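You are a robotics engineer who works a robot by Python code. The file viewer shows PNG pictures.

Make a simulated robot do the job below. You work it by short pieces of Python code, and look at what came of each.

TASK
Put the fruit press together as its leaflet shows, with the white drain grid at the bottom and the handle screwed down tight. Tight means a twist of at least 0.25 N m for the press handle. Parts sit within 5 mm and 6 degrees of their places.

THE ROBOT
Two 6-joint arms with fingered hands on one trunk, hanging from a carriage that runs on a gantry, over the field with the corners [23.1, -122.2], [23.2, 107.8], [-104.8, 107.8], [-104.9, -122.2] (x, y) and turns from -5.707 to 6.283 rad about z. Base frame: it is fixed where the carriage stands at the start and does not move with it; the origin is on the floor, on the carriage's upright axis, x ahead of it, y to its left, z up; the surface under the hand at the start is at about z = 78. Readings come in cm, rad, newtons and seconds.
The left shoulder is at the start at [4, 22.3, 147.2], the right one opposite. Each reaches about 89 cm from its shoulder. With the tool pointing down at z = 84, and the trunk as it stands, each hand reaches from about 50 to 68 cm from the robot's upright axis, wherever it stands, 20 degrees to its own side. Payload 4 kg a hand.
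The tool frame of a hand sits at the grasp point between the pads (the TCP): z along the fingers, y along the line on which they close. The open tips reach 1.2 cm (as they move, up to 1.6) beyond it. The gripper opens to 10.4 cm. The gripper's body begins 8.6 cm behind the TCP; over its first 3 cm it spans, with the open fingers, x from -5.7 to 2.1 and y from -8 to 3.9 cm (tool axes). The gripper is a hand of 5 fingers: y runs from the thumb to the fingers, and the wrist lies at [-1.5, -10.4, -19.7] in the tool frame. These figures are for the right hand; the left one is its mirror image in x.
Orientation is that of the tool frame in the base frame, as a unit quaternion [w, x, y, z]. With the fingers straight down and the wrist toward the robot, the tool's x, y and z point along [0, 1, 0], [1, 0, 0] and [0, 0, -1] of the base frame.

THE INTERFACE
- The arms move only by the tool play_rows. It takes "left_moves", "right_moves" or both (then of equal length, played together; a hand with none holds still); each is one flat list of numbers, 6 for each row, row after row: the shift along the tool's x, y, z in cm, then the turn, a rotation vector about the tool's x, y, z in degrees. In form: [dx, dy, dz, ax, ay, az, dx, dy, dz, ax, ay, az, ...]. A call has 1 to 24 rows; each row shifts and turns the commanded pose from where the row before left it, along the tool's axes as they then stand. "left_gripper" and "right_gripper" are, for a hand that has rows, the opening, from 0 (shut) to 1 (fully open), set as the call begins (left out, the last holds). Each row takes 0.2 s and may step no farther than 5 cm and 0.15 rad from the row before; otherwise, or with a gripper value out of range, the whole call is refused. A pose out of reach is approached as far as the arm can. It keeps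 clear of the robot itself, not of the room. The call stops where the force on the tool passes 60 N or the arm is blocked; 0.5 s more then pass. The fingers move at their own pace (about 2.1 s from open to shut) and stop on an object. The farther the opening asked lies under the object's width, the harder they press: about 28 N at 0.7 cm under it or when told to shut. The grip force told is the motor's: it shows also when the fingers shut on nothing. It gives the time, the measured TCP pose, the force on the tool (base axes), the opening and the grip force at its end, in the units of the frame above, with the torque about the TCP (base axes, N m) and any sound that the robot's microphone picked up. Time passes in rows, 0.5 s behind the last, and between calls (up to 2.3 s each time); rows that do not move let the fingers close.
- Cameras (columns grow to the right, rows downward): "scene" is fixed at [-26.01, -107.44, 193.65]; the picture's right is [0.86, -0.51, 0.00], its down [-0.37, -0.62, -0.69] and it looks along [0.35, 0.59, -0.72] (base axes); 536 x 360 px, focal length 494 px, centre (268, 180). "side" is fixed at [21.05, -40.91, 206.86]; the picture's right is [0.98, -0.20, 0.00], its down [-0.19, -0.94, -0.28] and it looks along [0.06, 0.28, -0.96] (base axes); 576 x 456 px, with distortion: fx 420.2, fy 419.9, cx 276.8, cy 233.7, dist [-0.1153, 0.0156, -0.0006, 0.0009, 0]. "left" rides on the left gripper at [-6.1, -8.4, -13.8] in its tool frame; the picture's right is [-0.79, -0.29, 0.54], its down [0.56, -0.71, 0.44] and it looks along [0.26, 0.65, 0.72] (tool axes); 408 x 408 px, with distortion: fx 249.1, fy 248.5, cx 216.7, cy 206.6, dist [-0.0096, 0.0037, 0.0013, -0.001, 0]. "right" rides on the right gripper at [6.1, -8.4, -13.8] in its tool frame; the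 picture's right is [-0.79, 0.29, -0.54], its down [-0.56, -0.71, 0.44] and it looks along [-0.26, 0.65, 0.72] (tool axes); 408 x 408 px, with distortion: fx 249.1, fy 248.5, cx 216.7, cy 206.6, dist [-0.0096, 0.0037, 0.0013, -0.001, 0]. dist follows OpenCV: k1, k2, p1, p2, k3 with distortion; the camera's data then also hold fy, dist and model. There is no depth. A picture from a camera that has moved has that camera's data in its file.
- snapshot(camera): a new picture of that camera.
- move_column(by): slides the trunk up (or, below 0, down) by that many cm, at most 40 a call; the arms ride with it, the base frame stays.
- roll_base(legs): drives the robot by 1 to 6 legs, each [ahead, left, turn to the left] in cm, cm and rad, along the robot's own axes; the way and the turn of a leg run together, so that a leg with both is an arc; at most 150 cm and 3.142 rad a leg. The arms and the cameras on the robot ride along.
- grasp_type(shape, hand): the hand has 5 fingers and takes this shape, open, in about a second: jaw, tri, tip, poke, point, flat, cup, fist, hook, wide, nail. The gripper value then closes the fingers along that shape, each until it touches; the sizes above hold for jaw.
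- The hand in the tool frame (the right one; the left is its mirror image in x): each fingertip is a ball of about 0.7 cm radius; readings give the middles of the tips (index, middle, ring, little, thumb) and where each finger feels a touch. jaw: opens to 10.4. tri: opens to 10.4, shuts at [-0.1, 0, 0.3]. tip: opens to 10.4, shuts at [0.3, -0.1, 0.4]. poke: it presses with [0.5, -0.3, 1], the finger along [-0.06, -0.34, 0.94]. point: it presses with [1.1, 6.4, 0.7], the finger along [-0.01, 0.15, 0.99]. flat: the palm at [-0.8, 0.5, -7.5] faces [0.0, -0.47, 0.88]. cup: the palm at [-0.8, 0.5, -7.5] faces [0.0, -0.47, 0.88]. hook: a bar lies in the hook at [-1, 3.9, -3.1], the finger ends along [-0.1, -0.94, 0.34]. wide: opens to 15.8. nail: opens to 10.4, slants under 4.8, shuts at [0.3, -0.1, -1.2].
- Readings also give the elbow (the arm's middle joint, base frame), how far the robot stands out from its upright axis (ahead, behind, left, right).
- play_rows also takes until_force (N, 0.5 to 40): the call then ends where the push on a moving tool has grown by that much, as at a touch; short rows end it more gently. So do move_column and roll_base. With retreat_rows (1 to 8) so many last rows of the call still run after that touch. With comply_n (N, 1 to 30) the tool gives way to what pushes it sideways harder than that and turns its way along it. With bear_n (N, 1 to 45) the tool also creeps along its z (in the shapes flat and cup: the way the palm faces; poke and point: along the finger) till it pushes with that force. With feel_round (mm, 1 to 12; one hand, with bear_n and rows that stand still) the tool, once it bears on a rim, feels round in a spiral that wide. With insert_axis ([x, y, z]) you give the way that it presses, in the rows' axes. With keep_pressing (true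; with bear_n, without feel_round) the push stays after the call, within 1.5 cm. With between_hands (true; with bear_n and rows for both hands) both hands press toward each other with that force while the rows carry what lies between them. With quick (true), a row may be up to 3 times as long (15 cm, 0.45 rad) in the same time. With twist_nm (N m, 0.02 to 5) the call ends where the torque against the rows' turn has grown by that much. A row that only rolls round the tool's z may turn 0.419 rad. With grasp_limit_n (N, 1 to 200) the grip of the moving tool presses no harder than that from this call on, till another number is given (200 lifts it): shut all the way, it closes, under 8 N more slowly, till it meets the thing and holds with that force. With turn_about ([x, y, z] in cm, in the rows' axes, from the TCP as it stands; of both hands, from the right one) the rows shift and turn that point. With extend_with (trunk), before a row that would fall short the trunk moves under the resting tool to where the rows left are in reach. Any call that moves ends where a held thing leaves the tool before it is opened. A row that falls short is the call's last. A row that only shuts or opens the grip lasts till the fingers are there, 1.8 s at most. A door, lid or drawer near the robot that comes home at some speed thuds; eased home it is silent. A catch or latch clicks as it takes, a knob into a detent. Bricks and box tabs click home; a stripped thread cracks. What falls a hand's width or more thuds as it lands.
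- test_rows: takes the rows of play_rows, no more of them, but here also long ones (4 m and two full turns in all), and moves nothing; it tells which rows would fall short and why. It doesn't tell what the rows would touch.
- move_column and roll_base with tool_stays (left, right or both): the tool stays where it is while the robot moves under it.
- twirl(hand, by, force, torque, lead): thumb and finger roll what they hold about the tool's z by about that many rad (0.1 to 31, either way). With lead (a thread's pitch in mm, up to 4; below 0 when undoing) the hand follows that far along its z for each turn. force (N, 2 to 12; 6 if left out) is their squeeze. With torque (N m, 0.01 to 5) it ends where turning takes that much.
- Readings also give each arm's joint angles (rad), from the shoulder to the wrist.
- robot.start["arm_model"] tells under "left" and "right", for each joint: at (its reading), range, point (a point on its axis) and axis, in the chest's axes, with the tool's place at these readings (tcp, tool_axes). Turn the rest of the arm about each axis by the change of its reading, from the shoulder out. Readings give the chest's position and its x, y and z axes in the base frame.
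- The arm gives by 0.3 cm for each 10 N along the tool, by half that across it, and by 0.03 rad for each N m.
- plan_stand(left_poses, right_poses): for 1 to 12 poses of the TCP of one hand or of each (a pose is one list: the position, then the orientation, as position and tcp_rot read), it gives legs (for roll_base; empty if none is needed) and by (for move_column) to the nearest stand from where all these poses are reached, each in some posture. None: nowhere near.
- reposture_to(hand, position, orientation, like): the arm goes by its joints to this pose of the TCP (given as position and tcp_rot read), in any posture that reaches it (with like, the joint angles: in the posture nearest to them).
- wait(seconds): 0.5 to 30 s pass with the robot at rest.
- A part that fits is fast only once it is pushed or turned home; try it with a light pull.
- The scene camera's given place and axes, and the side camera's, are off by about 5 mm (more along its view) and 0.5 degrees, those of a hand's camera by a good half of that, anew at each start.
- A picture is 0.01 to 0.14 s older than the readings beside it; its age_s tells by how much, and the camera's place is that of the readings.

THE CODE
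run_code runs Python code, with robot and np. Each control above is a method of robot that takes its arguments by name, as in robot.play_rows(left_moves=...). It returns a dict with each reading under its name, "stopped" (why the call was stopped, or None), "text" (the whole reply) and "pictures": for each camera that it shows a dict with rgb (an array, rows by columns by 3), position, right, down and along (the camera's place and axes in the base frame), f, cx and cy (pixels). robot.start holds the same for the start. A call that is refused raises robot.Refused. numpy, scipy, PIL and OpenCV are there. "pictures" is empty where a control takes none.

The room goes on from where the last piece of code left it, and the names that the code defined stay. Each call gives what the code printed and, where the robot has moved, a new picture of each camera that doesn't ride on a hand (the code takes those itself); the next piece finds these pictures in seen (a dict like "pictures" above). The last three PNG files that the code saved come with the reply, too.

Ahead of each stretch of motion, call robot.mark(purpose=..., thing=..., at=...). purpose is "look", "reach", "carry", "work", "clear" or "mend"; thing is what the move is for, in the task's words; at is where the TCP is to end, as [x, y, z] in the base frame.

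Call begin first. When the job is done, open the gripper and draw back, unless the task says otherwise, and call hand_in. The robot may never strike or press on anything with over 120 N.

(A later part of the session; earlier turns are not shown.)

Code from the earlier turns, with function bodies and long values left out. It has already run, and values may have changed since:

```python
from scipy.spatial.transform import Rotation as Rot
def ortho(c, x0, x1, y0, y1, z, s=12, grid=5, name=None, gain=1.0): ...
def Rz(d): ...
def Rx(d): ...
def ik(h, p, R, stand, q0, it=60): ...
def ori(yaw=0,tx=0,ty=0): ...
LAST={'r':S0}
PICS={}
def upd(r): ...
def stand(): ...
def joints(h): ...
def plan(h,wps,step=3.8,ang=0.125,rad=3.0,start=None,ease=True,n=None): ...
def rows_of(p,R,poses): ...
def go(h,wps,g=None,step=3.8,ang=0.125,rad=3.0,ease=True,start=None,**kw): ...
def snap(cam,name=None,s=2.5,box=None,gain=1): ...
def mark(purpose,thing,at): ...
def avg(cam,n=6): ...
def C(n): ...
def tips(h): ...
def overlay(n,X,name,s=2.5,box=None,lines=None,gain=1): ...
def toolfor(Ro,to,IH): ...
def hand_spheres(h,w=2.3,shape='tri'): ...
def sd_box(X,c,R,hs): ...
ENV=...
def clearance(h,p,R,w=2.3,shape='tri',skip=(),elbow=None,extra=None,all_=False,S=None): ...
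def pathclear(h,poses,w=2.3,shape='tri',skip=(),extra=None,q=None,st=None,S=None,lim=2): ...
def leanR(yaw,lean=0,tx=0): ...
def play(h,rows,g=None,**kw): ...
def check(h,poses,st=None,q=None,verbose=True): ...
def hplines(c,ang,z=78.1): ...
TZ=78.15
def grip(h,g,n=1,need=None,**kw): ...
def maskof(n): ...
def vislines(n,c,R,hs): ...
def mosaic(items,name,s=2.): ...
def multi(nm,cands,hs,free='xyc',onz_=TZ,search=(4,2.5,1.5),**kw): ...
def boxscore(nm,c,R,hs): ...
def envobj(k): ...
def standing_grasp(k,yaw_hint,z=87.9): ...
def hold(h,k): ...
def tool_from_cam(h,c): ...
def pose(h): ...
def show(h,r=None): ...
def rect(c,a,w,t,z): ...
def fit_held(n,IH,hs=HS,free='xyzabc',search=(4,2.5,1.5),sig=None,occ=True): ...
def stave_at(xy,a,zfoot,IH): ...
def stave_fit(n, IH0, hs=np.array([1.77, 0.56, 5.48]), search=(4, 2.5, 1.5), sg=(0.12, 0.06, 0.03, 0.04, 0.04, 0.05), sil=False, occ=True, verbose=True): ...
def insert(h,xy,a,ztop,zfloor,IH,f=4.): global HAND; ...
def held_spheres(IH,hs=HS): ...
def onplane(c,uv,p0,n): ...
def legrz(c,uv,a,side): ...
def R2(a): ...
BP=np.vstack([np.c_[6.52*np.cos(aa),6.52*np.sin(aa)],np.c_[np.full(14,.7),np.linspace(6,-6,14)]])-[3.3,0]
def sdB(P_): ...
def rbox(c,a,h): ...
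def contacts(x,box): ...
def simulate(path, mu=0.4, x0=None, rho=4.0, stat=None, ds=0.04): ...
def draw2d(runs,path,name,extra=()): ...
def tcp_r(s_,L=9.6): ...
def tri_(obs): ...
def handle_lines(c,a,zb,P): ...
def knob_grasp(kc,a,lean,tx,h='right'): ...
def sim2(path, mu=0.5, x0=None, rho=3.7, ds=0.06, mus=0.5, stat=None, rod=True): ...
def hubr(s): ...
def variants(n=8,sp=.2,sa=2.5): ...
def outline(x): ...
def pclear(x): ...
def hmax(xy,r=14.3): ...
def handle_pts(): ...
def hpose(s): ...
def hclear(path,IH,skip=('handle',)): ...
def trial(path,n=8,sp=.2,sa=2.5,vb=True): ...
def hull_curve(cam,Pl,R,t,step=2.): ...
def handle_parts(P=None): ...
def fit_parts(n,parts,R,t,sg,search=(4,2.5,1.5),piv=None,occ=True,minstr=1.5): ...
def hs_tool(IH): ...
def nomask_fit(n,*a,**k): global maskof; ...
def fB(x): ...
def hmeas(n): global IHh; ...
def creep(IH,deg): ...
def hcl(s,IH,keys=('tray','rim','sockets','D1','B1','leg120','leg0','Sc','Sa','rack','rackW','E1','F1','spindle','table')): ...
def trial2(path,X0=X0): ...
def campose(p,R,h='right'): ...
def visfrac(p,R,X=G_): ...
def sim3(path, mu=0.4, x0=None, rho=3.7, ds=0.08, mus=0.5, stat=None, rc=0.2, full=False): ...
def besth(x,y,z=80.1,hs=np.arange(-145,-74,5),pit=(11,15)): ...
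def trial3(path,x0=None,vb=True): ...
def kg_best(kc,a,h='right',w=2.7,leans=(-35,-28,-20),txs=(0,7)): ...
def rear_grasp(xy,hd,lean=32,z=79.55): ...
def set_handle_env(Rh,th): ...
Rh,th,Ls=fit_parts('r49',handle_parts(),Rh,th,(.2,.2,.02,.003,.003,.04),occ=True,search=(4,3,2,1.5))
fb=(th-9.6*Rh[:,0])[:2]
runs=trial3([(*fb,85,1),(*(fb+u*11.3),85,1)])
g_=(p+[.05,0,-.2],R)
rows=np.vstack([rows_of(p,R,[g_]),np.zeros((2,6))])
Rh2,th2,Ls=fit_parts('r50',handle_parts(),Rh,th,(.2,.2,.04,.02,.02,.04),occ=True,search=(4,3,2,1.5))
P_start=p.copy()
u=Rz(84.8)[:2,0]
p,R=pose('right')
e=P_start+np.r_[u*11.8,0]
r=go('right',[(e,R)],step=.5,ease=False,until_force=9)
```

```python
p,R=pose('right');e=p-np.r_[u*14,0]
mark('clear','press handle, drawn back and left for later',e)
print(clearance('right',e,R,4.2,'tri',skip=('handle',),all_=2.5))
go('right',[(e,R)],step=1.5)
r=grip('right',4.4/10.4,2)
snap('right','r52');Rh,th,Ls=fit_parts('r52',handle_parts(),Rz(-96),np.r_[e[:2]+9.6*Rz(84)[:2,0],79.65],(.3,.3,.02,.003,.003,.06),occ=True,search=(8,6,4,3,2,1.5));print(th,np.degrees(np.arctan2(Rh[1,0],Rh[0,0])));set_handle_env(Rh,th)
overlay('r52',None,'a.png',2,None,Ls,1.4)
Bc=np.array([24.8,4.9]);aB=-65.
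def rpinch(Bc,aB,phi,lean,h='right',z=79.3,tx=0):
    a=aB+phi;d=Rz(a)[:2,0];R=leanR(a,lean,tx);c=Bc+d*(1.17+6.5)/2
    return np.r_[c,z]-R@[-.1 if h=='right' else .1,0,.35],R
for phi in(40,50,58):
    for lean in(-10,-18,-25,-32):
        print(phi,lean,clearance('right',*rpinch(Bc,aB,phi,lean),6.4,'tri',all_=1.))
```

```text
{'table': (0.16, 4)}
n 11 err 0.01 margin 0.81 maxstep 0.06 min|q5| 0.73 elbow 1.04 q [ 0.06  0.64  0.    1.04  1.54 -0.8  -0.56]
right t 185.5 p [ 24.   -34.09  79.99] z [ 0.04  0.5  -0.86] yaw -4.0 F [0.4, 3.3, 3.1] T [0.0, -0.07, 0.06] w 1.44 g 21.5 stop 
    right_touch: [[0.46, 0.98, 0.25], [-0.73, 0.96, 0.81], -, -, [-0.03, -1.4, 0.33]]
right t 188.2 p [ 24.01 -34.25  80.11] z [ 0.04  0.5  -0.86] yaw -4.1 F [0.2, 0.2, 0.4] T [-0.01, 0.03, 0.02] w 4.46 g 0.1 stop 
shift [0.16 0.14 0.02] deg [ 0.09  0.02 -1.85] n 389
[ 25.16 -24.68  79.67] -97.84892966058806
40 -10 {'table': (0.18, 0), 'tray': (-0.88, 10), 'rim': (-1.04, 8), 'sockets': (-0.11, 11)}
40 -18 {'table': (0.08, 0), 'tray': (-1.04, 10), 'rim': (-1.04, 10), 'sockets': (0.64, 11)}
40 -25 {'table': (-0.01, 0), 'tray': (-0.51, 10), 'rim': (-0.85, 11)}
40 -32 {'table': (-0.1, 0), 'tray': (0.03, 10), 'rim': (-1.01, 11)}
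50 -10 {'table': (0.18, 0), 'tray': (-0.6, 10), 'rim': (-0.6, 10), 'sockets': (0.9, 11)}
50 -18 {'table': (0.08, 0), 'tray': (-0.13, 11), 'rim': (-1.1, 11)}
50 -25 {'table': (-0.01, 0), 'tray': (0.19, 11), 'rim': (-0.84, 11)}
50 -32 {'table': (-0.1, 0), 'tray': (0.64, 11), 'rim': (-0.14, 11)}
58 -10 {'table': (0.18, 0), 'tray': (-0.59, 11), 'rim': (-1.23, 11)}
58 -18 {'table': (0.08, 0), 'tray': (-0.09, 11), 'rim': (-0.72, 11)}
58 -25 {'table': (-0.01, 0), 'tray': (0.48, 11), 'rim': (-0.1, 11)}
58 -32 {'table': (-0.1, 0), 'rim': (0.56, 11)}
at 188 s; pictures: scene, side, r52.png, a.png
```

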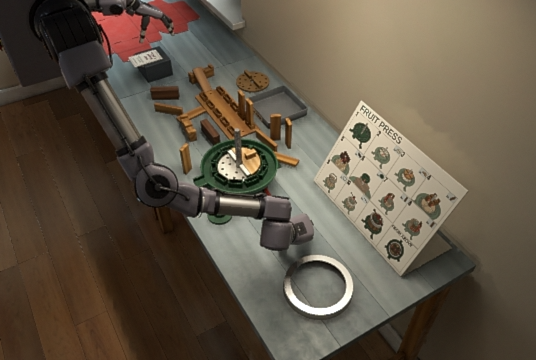

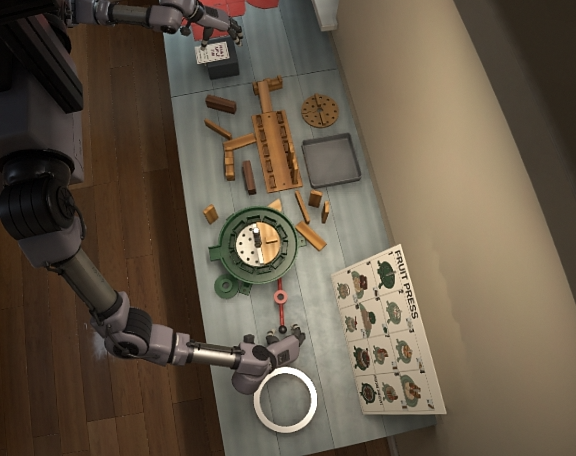

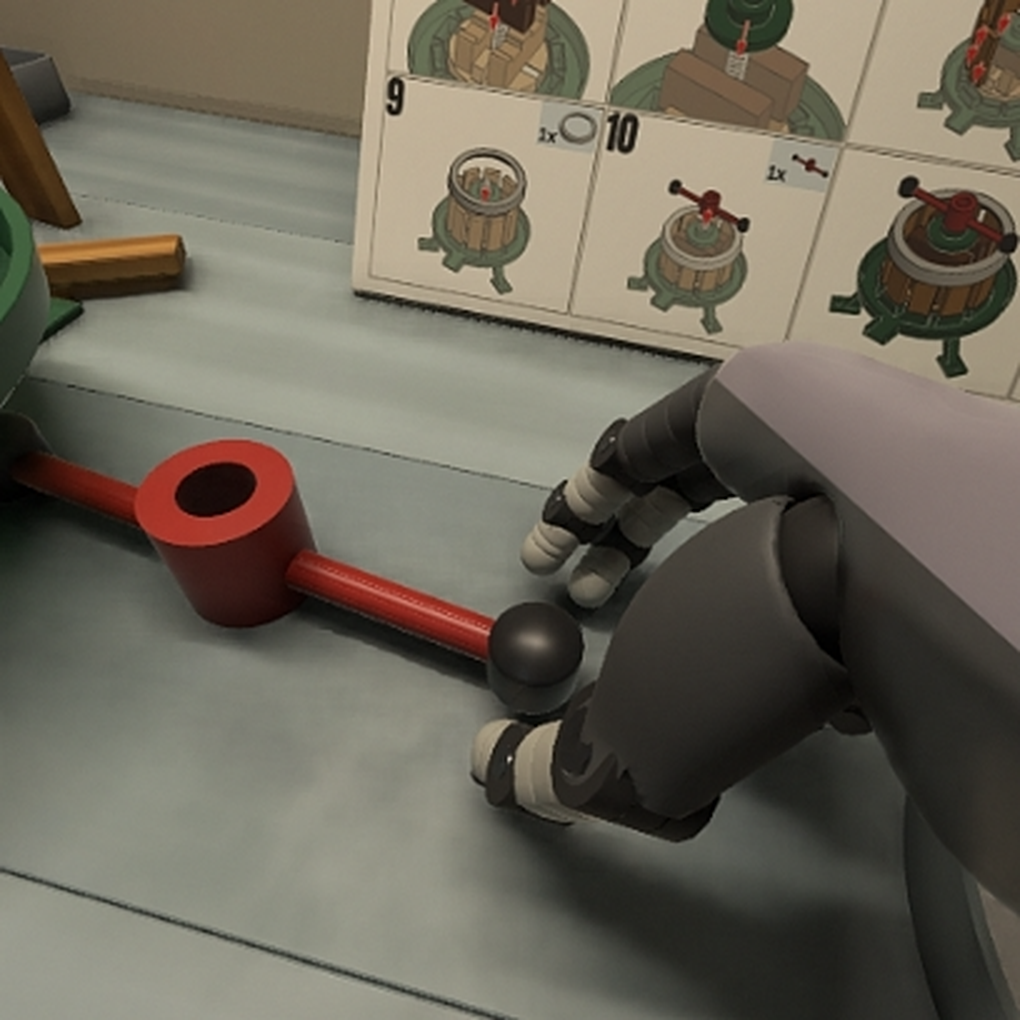

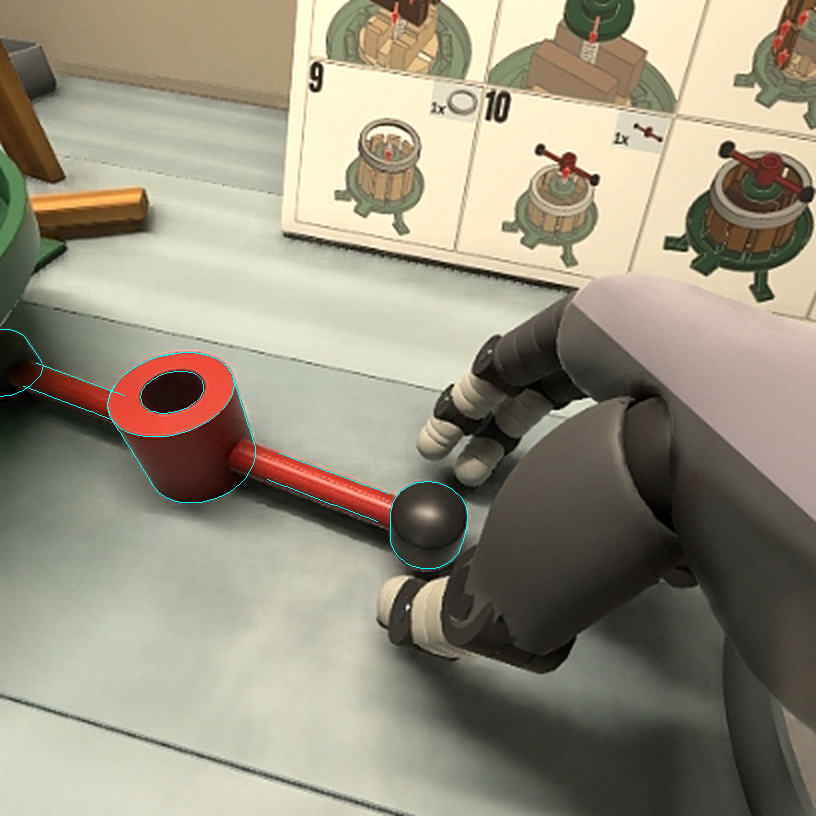

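```python
def plate_pts():
    S=[(x,y,z,.05) for x,y in BP+[3.3,0] for z in(.05,1.57)]+[(x,y,3.0,.4) for x in(2.95,4.3,5.65) for y in(-.38,.38)]
    return np.array(S)
PLP=plate_pts()
def plate_env(c,a,zb=TZ):
    def f(X):
        L=(X-np.r_[c,zb])@Rz(a);d2=np.maximum(np.hypot(L[:,0],L[:,1])-6.55,.7-L[:,0]);d2=np.maximum(d2,1.17-np.hypot(L[:,0],L[:,1]));dz=np.abs(L[:,2]-.81)-.81
        d=np.where((d2>0)&(dz>0),np.hypot(d2,dz),np.maximum(d2,dz));return np.minimum(d,sd_box(L,np.array([4.3,0,2.52]),np.eye(3),np.array([1.75,.775,.9])))
    return f
pin=rpinch(Bc,aB,57,-32,z=79.42);print(clearance('right',*pin,6.6,'tri',all_=2))
for c2,a2 in[((9,17),-115),((9,16),-100),((8,16.5),-90),((10,15.5),-110)]:
    c2=np.array(c2,float);sd=rpinch(c2,a2,57,-32,z=79.42);kg=knob_grasp(c2+4.25*Rz(a2)[:2,0],a2,0,0);X=np.r_[c2,TZ]+PLP[:,:3]@Rz(a2).T
    print(c2,a2,clearance('right',*sd,6.8,'tri',skip=('table',),all_=2),clearance('right',*kg,3.4,'tri',skip=('table',),all_=2),{k:round(float(ENV[k](X).min()),1) for k in('B1','Sc','D1')},X[:,0].min())
    for st in[(-20,48,141.2,0),(-20,54,141.2,0)]:
        q=joints('right');o=[]
        for p_,R_ in[pin,sd,kg,(np.array([17.35,-8.27,88.2]),ori(-90))]:
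            q,e,m,el=ik('right',p_,R_,st,q);o.append('e%.1f q1 %.2f q3 %.2f q5 %.2f'%(e,q[1],q[3],q[5]))
        print('   ',st,o)
```

```text
{'table': (0.02, 0), 'tray': (1.11, 11), 'rim': (0.47, 11), 'E1': (1.53, 2), 'D1': (1.42, 19)}
[ 9. 17.] -115 {} {'Sc': (1.67, 15)} {'B1': 3.7, 'Sc': 4.7, 'D1': 7.0} 2.4811501059643026
    (-20, 48, 141.2, 0) ['e0.0 q1 0.12 q3 1.06 q5 -0.66', 'e0.0 q1 -0.13 q3 1.28 q5 -1.39', 'e0.0 q1 0.13 q3 1.83 q5 -0.71', 'e0.0 q1 0.48 q3 1.49 q5 -1.45']
    (-20, 54, 141.2, 0) ['e0.0 q1 0.23 q3 0.98 q5 -0.59', 'e0.0 q1 -0.00 q3 1.29 q5 -1.37', 'e0.0 q1 0.34 q3 1.79 q5 -0.66', 'e0.0 q1 0.60 q3 1.36 q5 -1.34']
[ 9. 16.] -100 {'B1': (1.69, 12)} {'Sc': (-0.32, 15)} {'B1': 3.0, 'Sc': 3.7, 'D1': 6.3} 2.4800090072794543
    (-20, 48, 141.2, 0) ['e0.0 q1 0.12 q3 1.06 q5 -0.66', 'e0.0 q1 -0.13 q3 1.35 q5 -1.19', 'e0.0 q1 0.26 q3 1.85 q5 -0.64', 'e0.0 q1 0.48 q3 1.49 q5 -1.45']
    (-20, 54, 141.2, 0) ['e0.0 q1 0.23 q3 0.98 q5 -0.59', 'e0.0 q1 0.01 q3 1.36 q5 -1.17', 'e0.0 q1 0.46 q3 1.78 q5 -0.56', 'e0.0 q1 0.60 q3 1.36 q5 -1.34']
[ 8.  16.5] -90 {'B1': (0.7, 3)} {'Sc': (0.53, 15)} {'B1': 1.8, 'Sc': 4.3, 'D1': 7.0} 1.5169166042515059
    (-20, 48, 141.2, 0) ['e0.0 q1 0.12 q3 1.06 q5 -0.66', 'e0.0 q1 -0.14 q3 1.42 q5 -1.04', 'e0.0 q1 0.32 q3 1.87 q5 -0.62', 'e0.0 q1 0.48 q3 1.49 q5 -1.45']
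    (-20, 54, 141.2, 0) ['e0.0 q1 0.23 q3 0.98 q5 -0.59', 'e0.0 q1 -0.00 q3 1.43 q5 -1.03', 'e0.0 q1 0.51 q3 1.80 q5 -0.52', 'e0.0 q1 0.60 q3 1.36 q5 -1.34']
[10.  15.5] -110 {'B1': (1.97, 19)} {'Sc': (-0.6, 15)} {'B1': 4.2, 'Sc': 3.1, 'D1': 5.7} 3.483638693311823
    (-20, 48, 141.2, 0) ['e0.0 q1 0.12 q3 1.06 q5 -0.66', 'e0.0 q1 -0.10 q3 1.28 q5 -1.32', 'e0.0 q1 0.21 q3 1.82 q5 -0.69', 'e0.0 q1 0.48 q3 1.49 q5 -1.45']
    (-20, 54, 141.2, 0) ['e0.0 q1 0.23 q3 0.98 q5 -0.59', 'e0.0 q1 0.03 q3 1.29 q5 -1.30', 'e0.0 q1 0.41 q3 1.76 q5 -0.62', 'e0.0 q1 0.60 q3 1.36 q5 -1.34']
at 188 s; pictures: none, as the robot has not moved
```

```python
p,R=pose('right');pre=(pin[0]-pin[1][:,2]*8,pin[1]);st=stand()
up=(np.array([29.5,pre[0][1]+2-(55-st[1]),102.5]),leanR(-8,-15))
wps=[(p-R[:,2]*3+[0,0,.5],R),up];rows,poses=plan('right',wps,step=3.8,rad=2);w=pathclear('right',poses[1:],4.4);check('right',poses)
mark('reach','half plate',pin[0])
go('right',wps,g=6.9/10.4,step=3.8,rad=2)
r=upd(robot.roll_base(legs=[[-20-st[0],55-st[1],0]]));print(stand(),r['stopped'])
rows,poses=plan('right',[pre],step=3.6);w=pathclear('right',poses,6.9,lim=3)
if all(v[0]>1 for v in w.values()):
    go('right',[pre],step=3.6);snap('right','r53');overlay('r53',None,'a.png',2.5,None,hplines(Bc,aB,TZ),1.5)
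```

```text
clear {}
n 9 err 0.01 margin 0.58 maxstep 0.30 min|q5| 0.75 elbow 1.12 q [ 0.07  0.43  0.    1.94  0.08 -1.4   0.17]
n 9 err 0.01 margin 0.58 maxstep 0.30 min|q5| 0.75 elbow 1.12 q [ 0.07  0.43  0.    1.94  0.08 -1.4   0.17]
right t 191.1 p [ 29.54 -31.88 102.27] z [-0.04 -0.25 -0.97] yaw -8.0 F [0.3, 0.6, -1.3] T [0.01, 0.01, 0.03] w 6.58 g 0.0 stop 
(-19.99, 55.16, 141.18, -0.5156480934199318) None
clear {'Sa': (1.1, 'sph2', 'row6')}
n 7 err 0.00 margin 0.59 maxstep 0.12 min|q5| 0.85 elbow 1.32 q [ 0.09  0.18  0.    1.32 -0.5  -0.85  0.2 ]
right t 196.3 p [29.31  8.89 86.54] z [-0.07 -0.52 -0.85] yaw -8.0 F [0.0, -0.1, -1.4] T [0.0, -0.03, -0.01] w 6.58 g 0.0 stop
at 196 s; pictures: scene, side, r53.png, a.png
```

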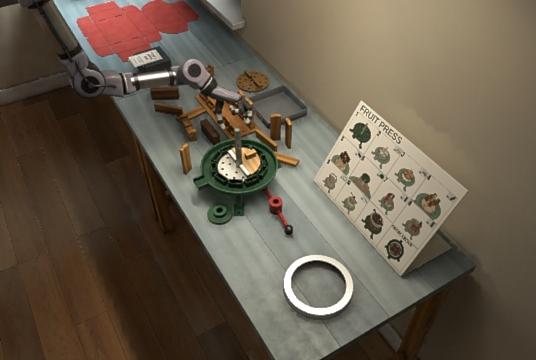

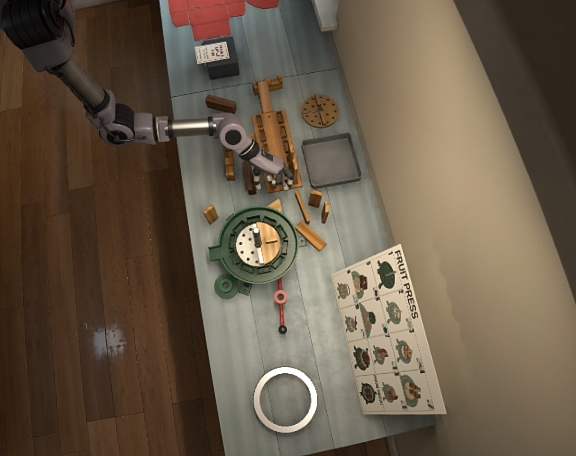

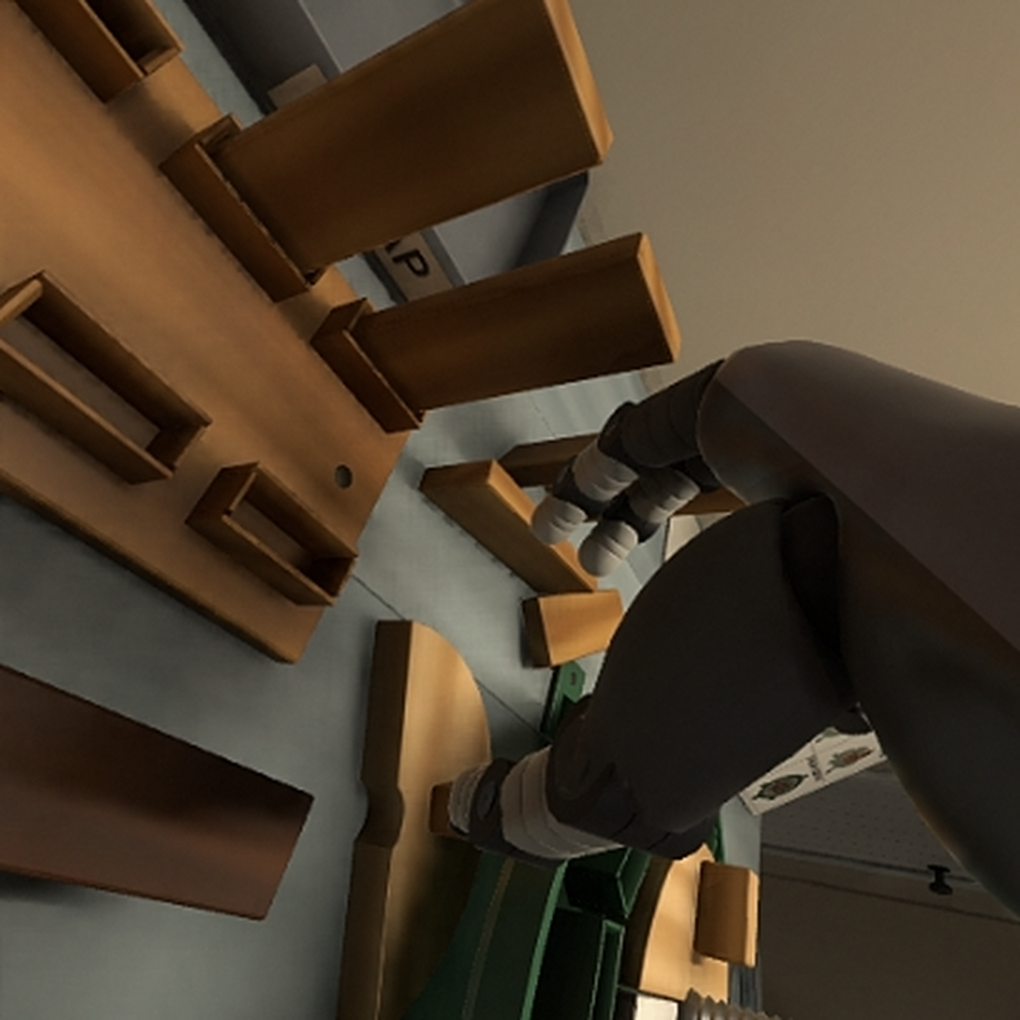

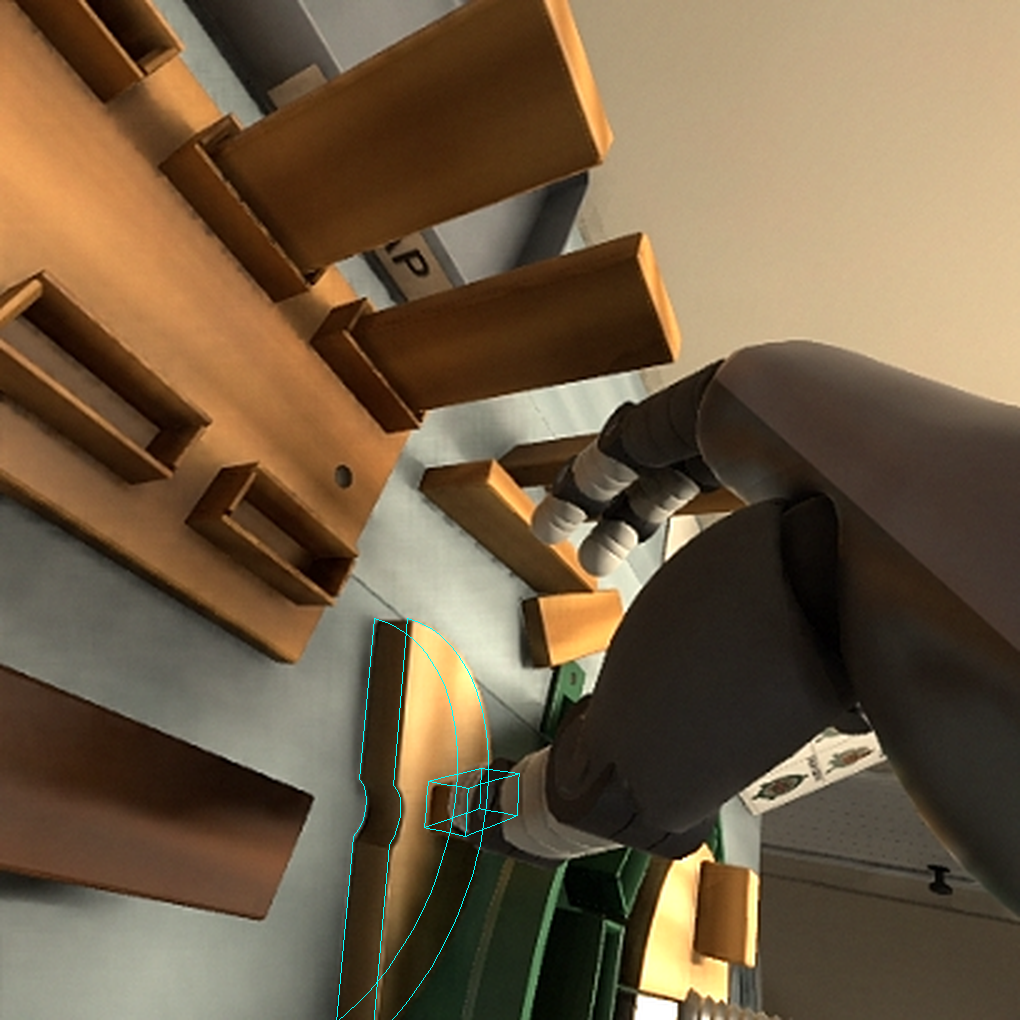

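```python
def plate_parts():
    th_=np.radians(np.arange(-83,83.1,2.));arc=np.c_[6.55*np.cos(th_),6.55*np.sin(th_),np.full(len(th_),1.62)];o=[('line',arc)]
    for z in(0,1.62):
        for s in(1,-1): o.append(('line',np.c_[np.full(25,.7),s*np.linspace(1.1,6.3,25),np.full(25,z)]))
    for y in(6.5,-6.5,.94,-.94): o.append(('line',np.c_[np.full(8,.7),np.full(8,y),np.linspace(.2,1.4,8)]))
    return o
Rb,tb,Ls=fit_parts('r53',plate_parts(),Rz(aB),np.r_[Bc,TZ],(.3,.3,.02,.002,.002,.04),search=(3,2,1.5));Bc=tb[:2].copy();aB=float(np.degrees(np.arctan2(Rb[1,0],Rb[0,0])));print(Bc,aB)
ENV['plateB']=plate_env(Bc,aB)
pin=rpinch(Bc,aB,56,-32,z=79.47)
wps=[(pin[0]+[0.1,1.2,2.6],pin[1]),pin];rows,poses=plan('right',wps,step=2,rad=1);w=pathclear('right',poses,6.58,lim=1.5)
T=np.array(LAST['r']['right_fingertips']);print(T);print(pin[0]+T@pin[1].T)
```

```text
shift [ 0.03 -0.07  0.02] deg [-0.05 -0.02 -1.16] n 171
[24.83  4.83] -66.15758922681849
clear {'Sa': (1.46, 'sph2', 'row0'), 'rim': (0.24, 'sph11', 'row5'), 'plateB': (0.04, 'sph16', 'row5'), 'table': (0.07, 'sph0', 'row5'), 'tray': (1.0, 'sph11', 'row5')}
[[ 0.88  4.09  0.45]
 [-0.93  4.1   0.36]
 [-2.64 -0.71 -5.54]
 [-4.17 -0.92 -6.26]
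 [ 0.06 -4.22  0.29]]
[[32.77  4.2  78.87]
 [32.51  2.73 79.9 ]
 [28.07  5.23 85.81]
 [27.71  4.37 87.23]
 [24.48  5.06 79.44]]
at 196 s; pictures: none, as the robot has not moved
```

```python
pin=rpinch(Bc,aB,56,-31,z=79.5);wps=[(pin[0]+[0.1,1.2,2.6],pin[1]),pin]
go('right',wps,step=2,rad=1)
r=grip('right',0,4,need=8,grasp_limit_n=18);print(tips('right'))
snap('right','r54');Rb,tb,Ls=fit_parts('r54',plate_parts(),Rz(aB),np.r_[Bc,TZ],(.3,.3,.02,.01,.01,.06),search=(4,3,2,1.5));overlay('r54',None,'a.png',2.5,None,Ls,1.6)
```

```text
n 6 err 0.00 margin 0.60 maxstep 0.09 min|q5| 0.60 elbow 0.96 q [ 0.17  0.24  0.    0.96 -0.58 -0.6   0.41]
right t 197.8 p [28.59  4.32 79.75] z [-0.09 -0.51 -0.86] yaw -10.3 F [-0.9, -0.7, 0.8] T [0.03, 0.01, 0.01] w 6.58 g 0.0 stop 
right t 199.7 p [28.54  4.34 79.76] z [-0.09 -0.51 -0.86] yaw -10.3 F [-0.3, 0.4, 0.7] T [0.0, -0.01, -0.04] w 4.58 g 17.9 stop 
    right_touch: [[0.75, 2.74, 0.43], [-0.89, 2.77, 0.49], -, -, [0.07, -2.61, 0.29]]
[[31.72  4.21 79.01]
 [31.39  2.74 79.92]
 [28.12  5.36 86.55]
 [27.59  4.41 87.75]
 [25.45  4.68 79.48]]
shift [-0.03 -0.04  0.02] deg [-0.8   0.19  0.2 ] n 125
at 200 s; pictures: scene, side, r54.png, a.png
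```

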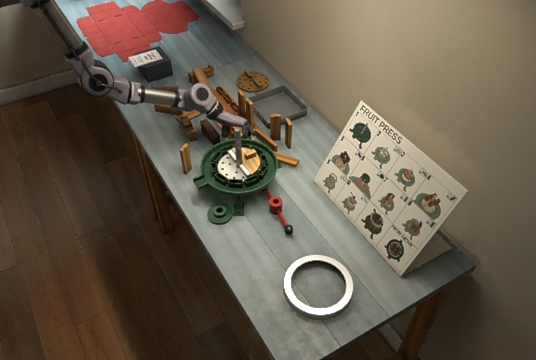

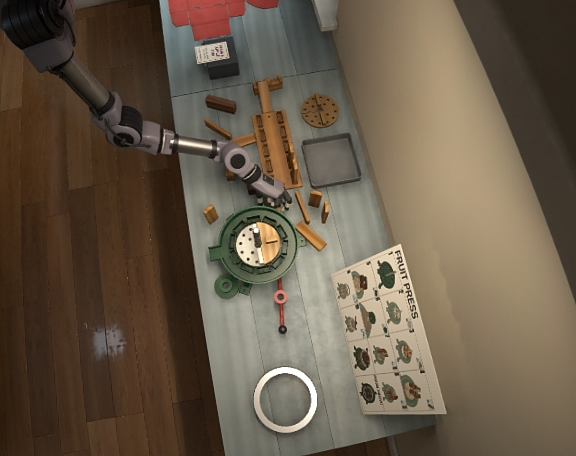

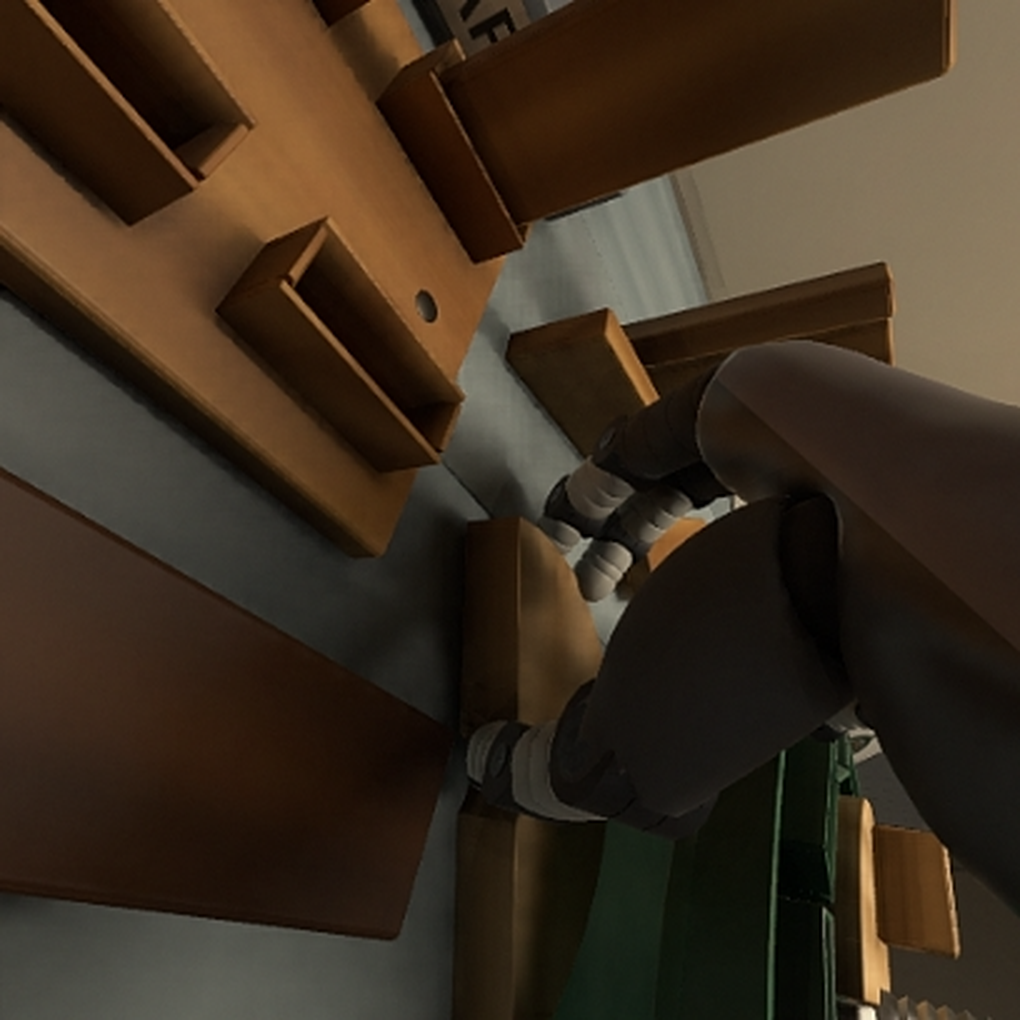

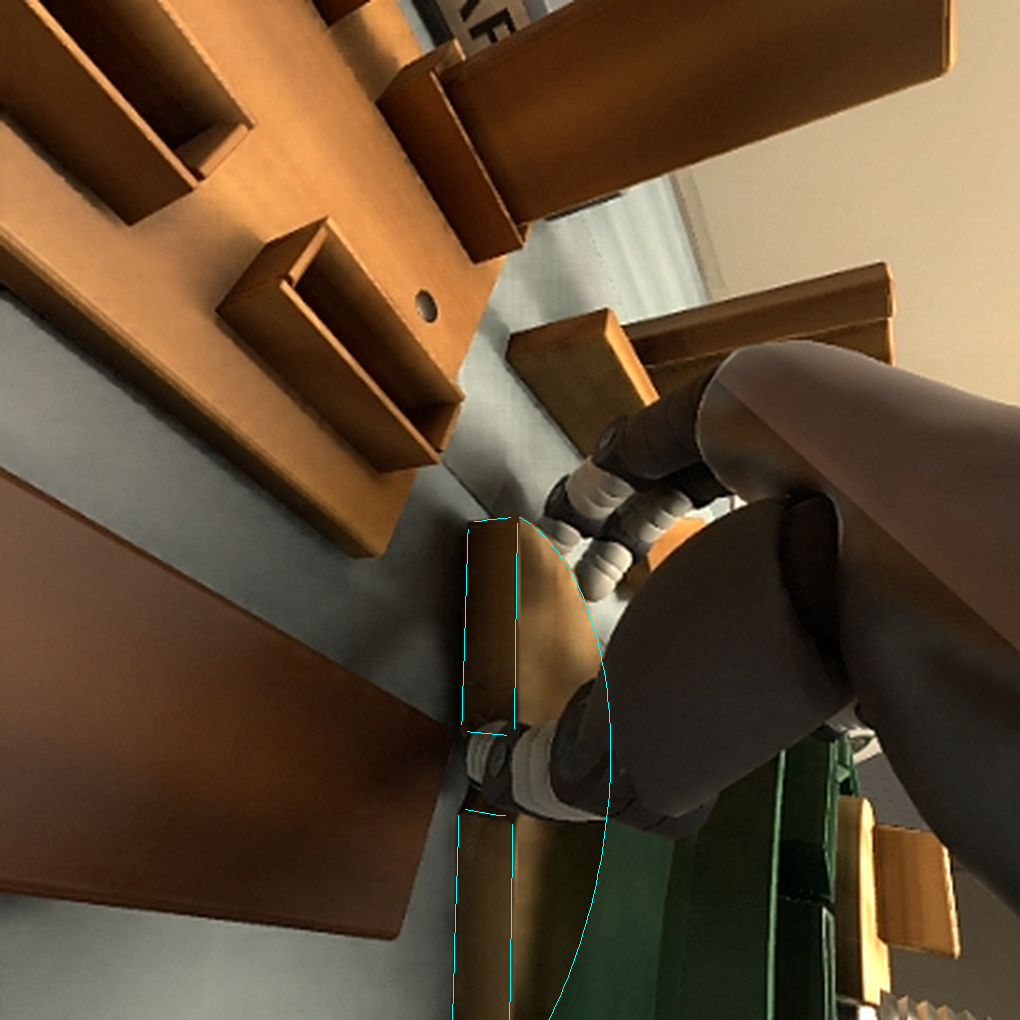

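```python
p,R=pose('right');IHp=(R.T@Rz(aB),R.T@(np.r_[Bc+[-.03,-.04],TZ]-p));ENV.pop('plateB')
def held(IH,P): return np.c_[IH[1]+P[:,:3]@IH[0].T,P[:,3]]
def minclear(poses,S,keys):
    X=np.concatenate([p+S[:,:3]@R.T for p,R in poses]);rr=np.tile(S[:,3],len(poses))
    return np.min([(ENV[k](X)-rr).reshape(len(poses),-1).min(1) for k in keys],0)
def lerp_poses(wps,n=5):
    o=[]
    for (p0,R0),(p1,R1) in zip(wps[:-1],wps[1:]):
        rv=Rot.from_matrix(R1@R0.T).as_rotvec();o+=[(p0+(p1-p0)*t,Rot.from_rotvec(rv*t).as_matrix()@R0) for t in np.arange(1,n+1)/n]
    return o
def optpath(start,mids,end,S,keys,want=.8,it=40,pop=40,sp=.7,sa=5,n=5,ramp=None,seed=0):
    rng=np.random.default_rng(seed);m=len(mids);x=np.zeros((m,6));sg=np.tile([sp]*3+[np.radians(sa)]*3,(m,1))
    mk=lambda x:[(p+d[:3],Rot.from_rotvec(d[3:]).as_matrix()@R) for (p,R),d in zip(mids,x)]
    def cost(x):
        w=[start]+mk(x)+([end] if end else []);c=minclear(lerp_poses(w,n),S,keys);wv=np.minimum(want,(ramp or want)+np.arange(len(c))*.15)
        L=sum(np.linalg.norm(a[0]-b[0])+10*np.linalg.norm(Rot.from_matrix(a[1]@b[1].T).as_rotvec()) for a,b in zip(w[:-1],w[1:]))
        return (np.maximum(wv-c,0)**2).sum()*10+.02*L
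    best=(cost(x),x)
    for i in range(it):
        Z=x+sg*rng.normal(size=(pop,m,6));f=np.array([cost(z) for z in Z]);el=Z[np.argsort(f)[:8]]
        if f.min()<best[0]: best=(f.min(),Z[f.argmin()])
        sg=.75*sg+.25*np.sqrt(((el-x)**2).mean(0));x=el.mean(0)
    w=mk(best[1]);print('cost %.2f'%best[0],np.round(minclear(lerp_poses([start]+w+([end] if end else []),n),S,keys),2));return w
Sp=np.vstack([hand_spheres('right',4.7,'tri'),held(IHp,PLP[::2])])
ppose=lambda x,y,z,a,tilt=0:toolfor(Rx(tilt)@Rz(a),[x,y,TZ+z],IHp)
keys=('table','tray','rim','D1','B1','Sa','Sb','Sd','E1','rack','rackW','leg120','spindle','sockets')
endp=ppose(21,13.5,7.5,-75)
mids=optpath((p,R),[ppose(25.3,6.5,1.3,-68),ppose(26.3,9.3,1.9,-72,8),ppose(25.5,11,5.5,-72,8)],endp,Sp,keys,want=.8,ramp=.15,it=35)
for p_,R_ in mids: Ro_=R_@IHp[0];print(p_+R_@IHp[1],np.degrees(np.arctan2(Ro_[1,0],Ro_[0,0])),Ro_[:,2])
```

```text
cost 0.34 [0.2  0.4  0.61 0.81 1.02 0.96 0.91 0.88 0.86 0.87 0.91 1.1  1.31 0.87 1.09 1.44 1.83 2.24 2.66 3.11]
[26.53  8.72 79.94] -70.6694874655826 [-0.03 -0.11  0.99]
[26.8   9.06 80.41] -71.99141763141441 [-0.05 -0.09  0.99]
[24.17 11.31 83.98] -75.28782365200195 [-0.   -0.04  1.  ]
at 200 s; pictures: none, as the robot has not moved
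```

```python
sdn=ppose(9.5,17.5,0,-115)
mark('carry','half plate, to a free spot to take it by its knob',sdn[0])
go('right',mids[:2],step=.9,ang=.05,rad=.3)
def pmeas(n,IH,search=(6,4,3,2,1.5),h='right'):
    snap(h,n);p,R=pose(h);Rb,tb,Ls=fit_parts(n,plate_parts(),R@IH[0],p+R@IH[1],(.15,.15,.15,.06,.06,.04),search=search,piv=p);print(tb,'dir %.1f'%np.degrees(np.arctan2(Rb[1,0],Rb[0,0])),'normal',Rb[:,2]);overlay(n,None,'a.png',2.5,None,Ls,1.6);return (R.T@Rb,R.T@(tb-p))
IHp2=pmeas('r55',IHp)
```

```text
n 8 err 0.01 margin 0.59 maxstep 0.05 min|q5| 0.61 elbow 0.97 q [ 0.18  0.19  0.    1.08 -0.53 -0.74  0.46]
right t 201.7 p [30.37  8.2  81.93] z [-0.1  -0.42 -0.9 ] yaw -16.4 F [-0.5, 0.2, -1.3] T [0.04, -0.01, 0.0] w 4.48 g 18.0 stop 
    right_touch: [[0.87, 2.87, 0.42], [-0.6, 2.84, 1.05], -, -, [0.0, -2.59, 0.38]]
shift [-0.03  0.12  0.06] deg [7.47 1.   1.06] n 121
[26.7   9.45 80.47] dir -70.8 normal [-0.03 -0.22  0.98]
at 202 s; pictures: scene, side, r55.png, a.png
```

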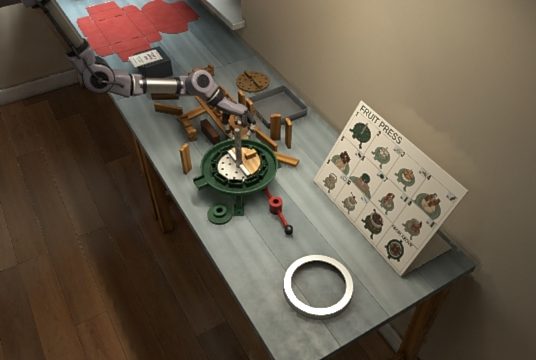

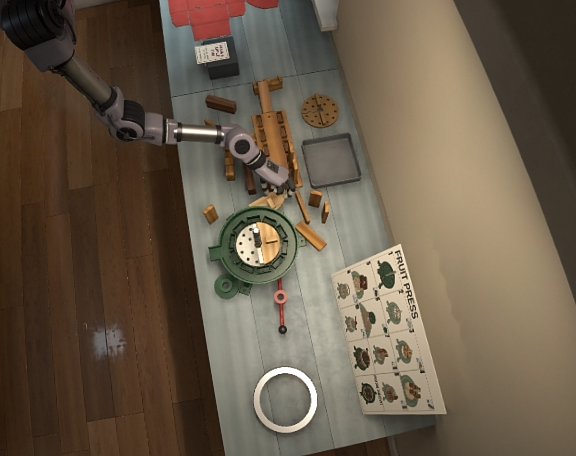

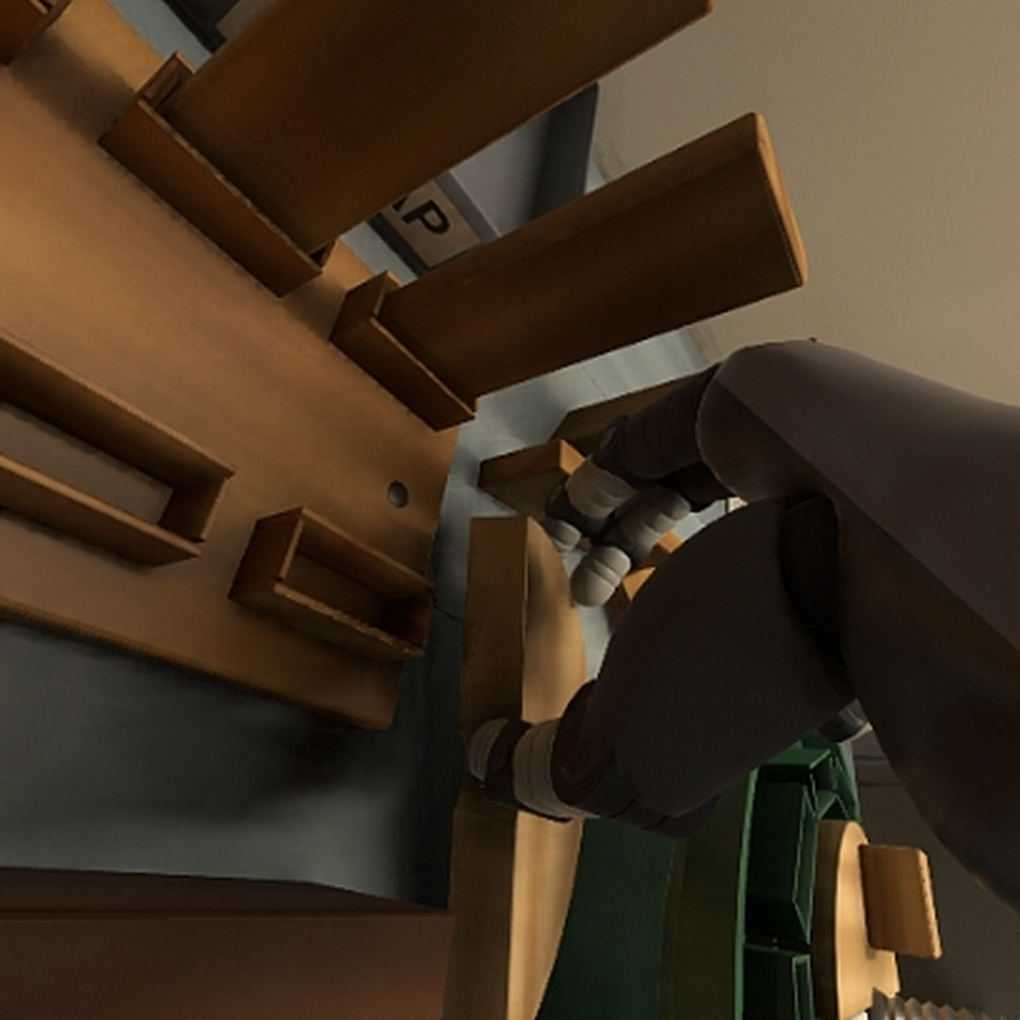

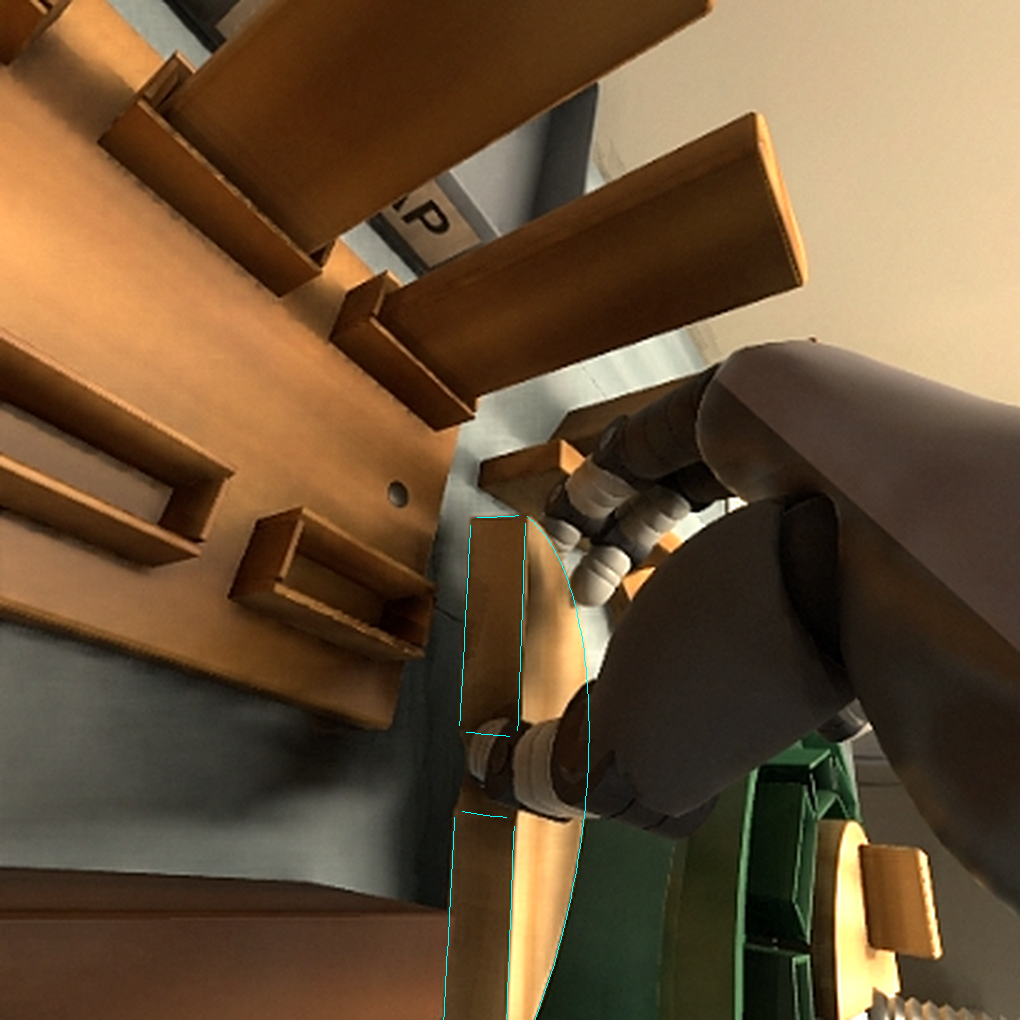

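```python
IHp3=pmeas('r56',IHp2);r=robot.snapshot(camera='side');print(r['text'][:600])
```

```text
shift [-0.01  0.05  0.04] deg [ 0.22 -0.08  0.17] n 122
[26.69  9.5  80.52] dir -70.6 normal [-0.03 -0.22  0.97]
taken
at 202 s; pictures: r56.png, a.png
```

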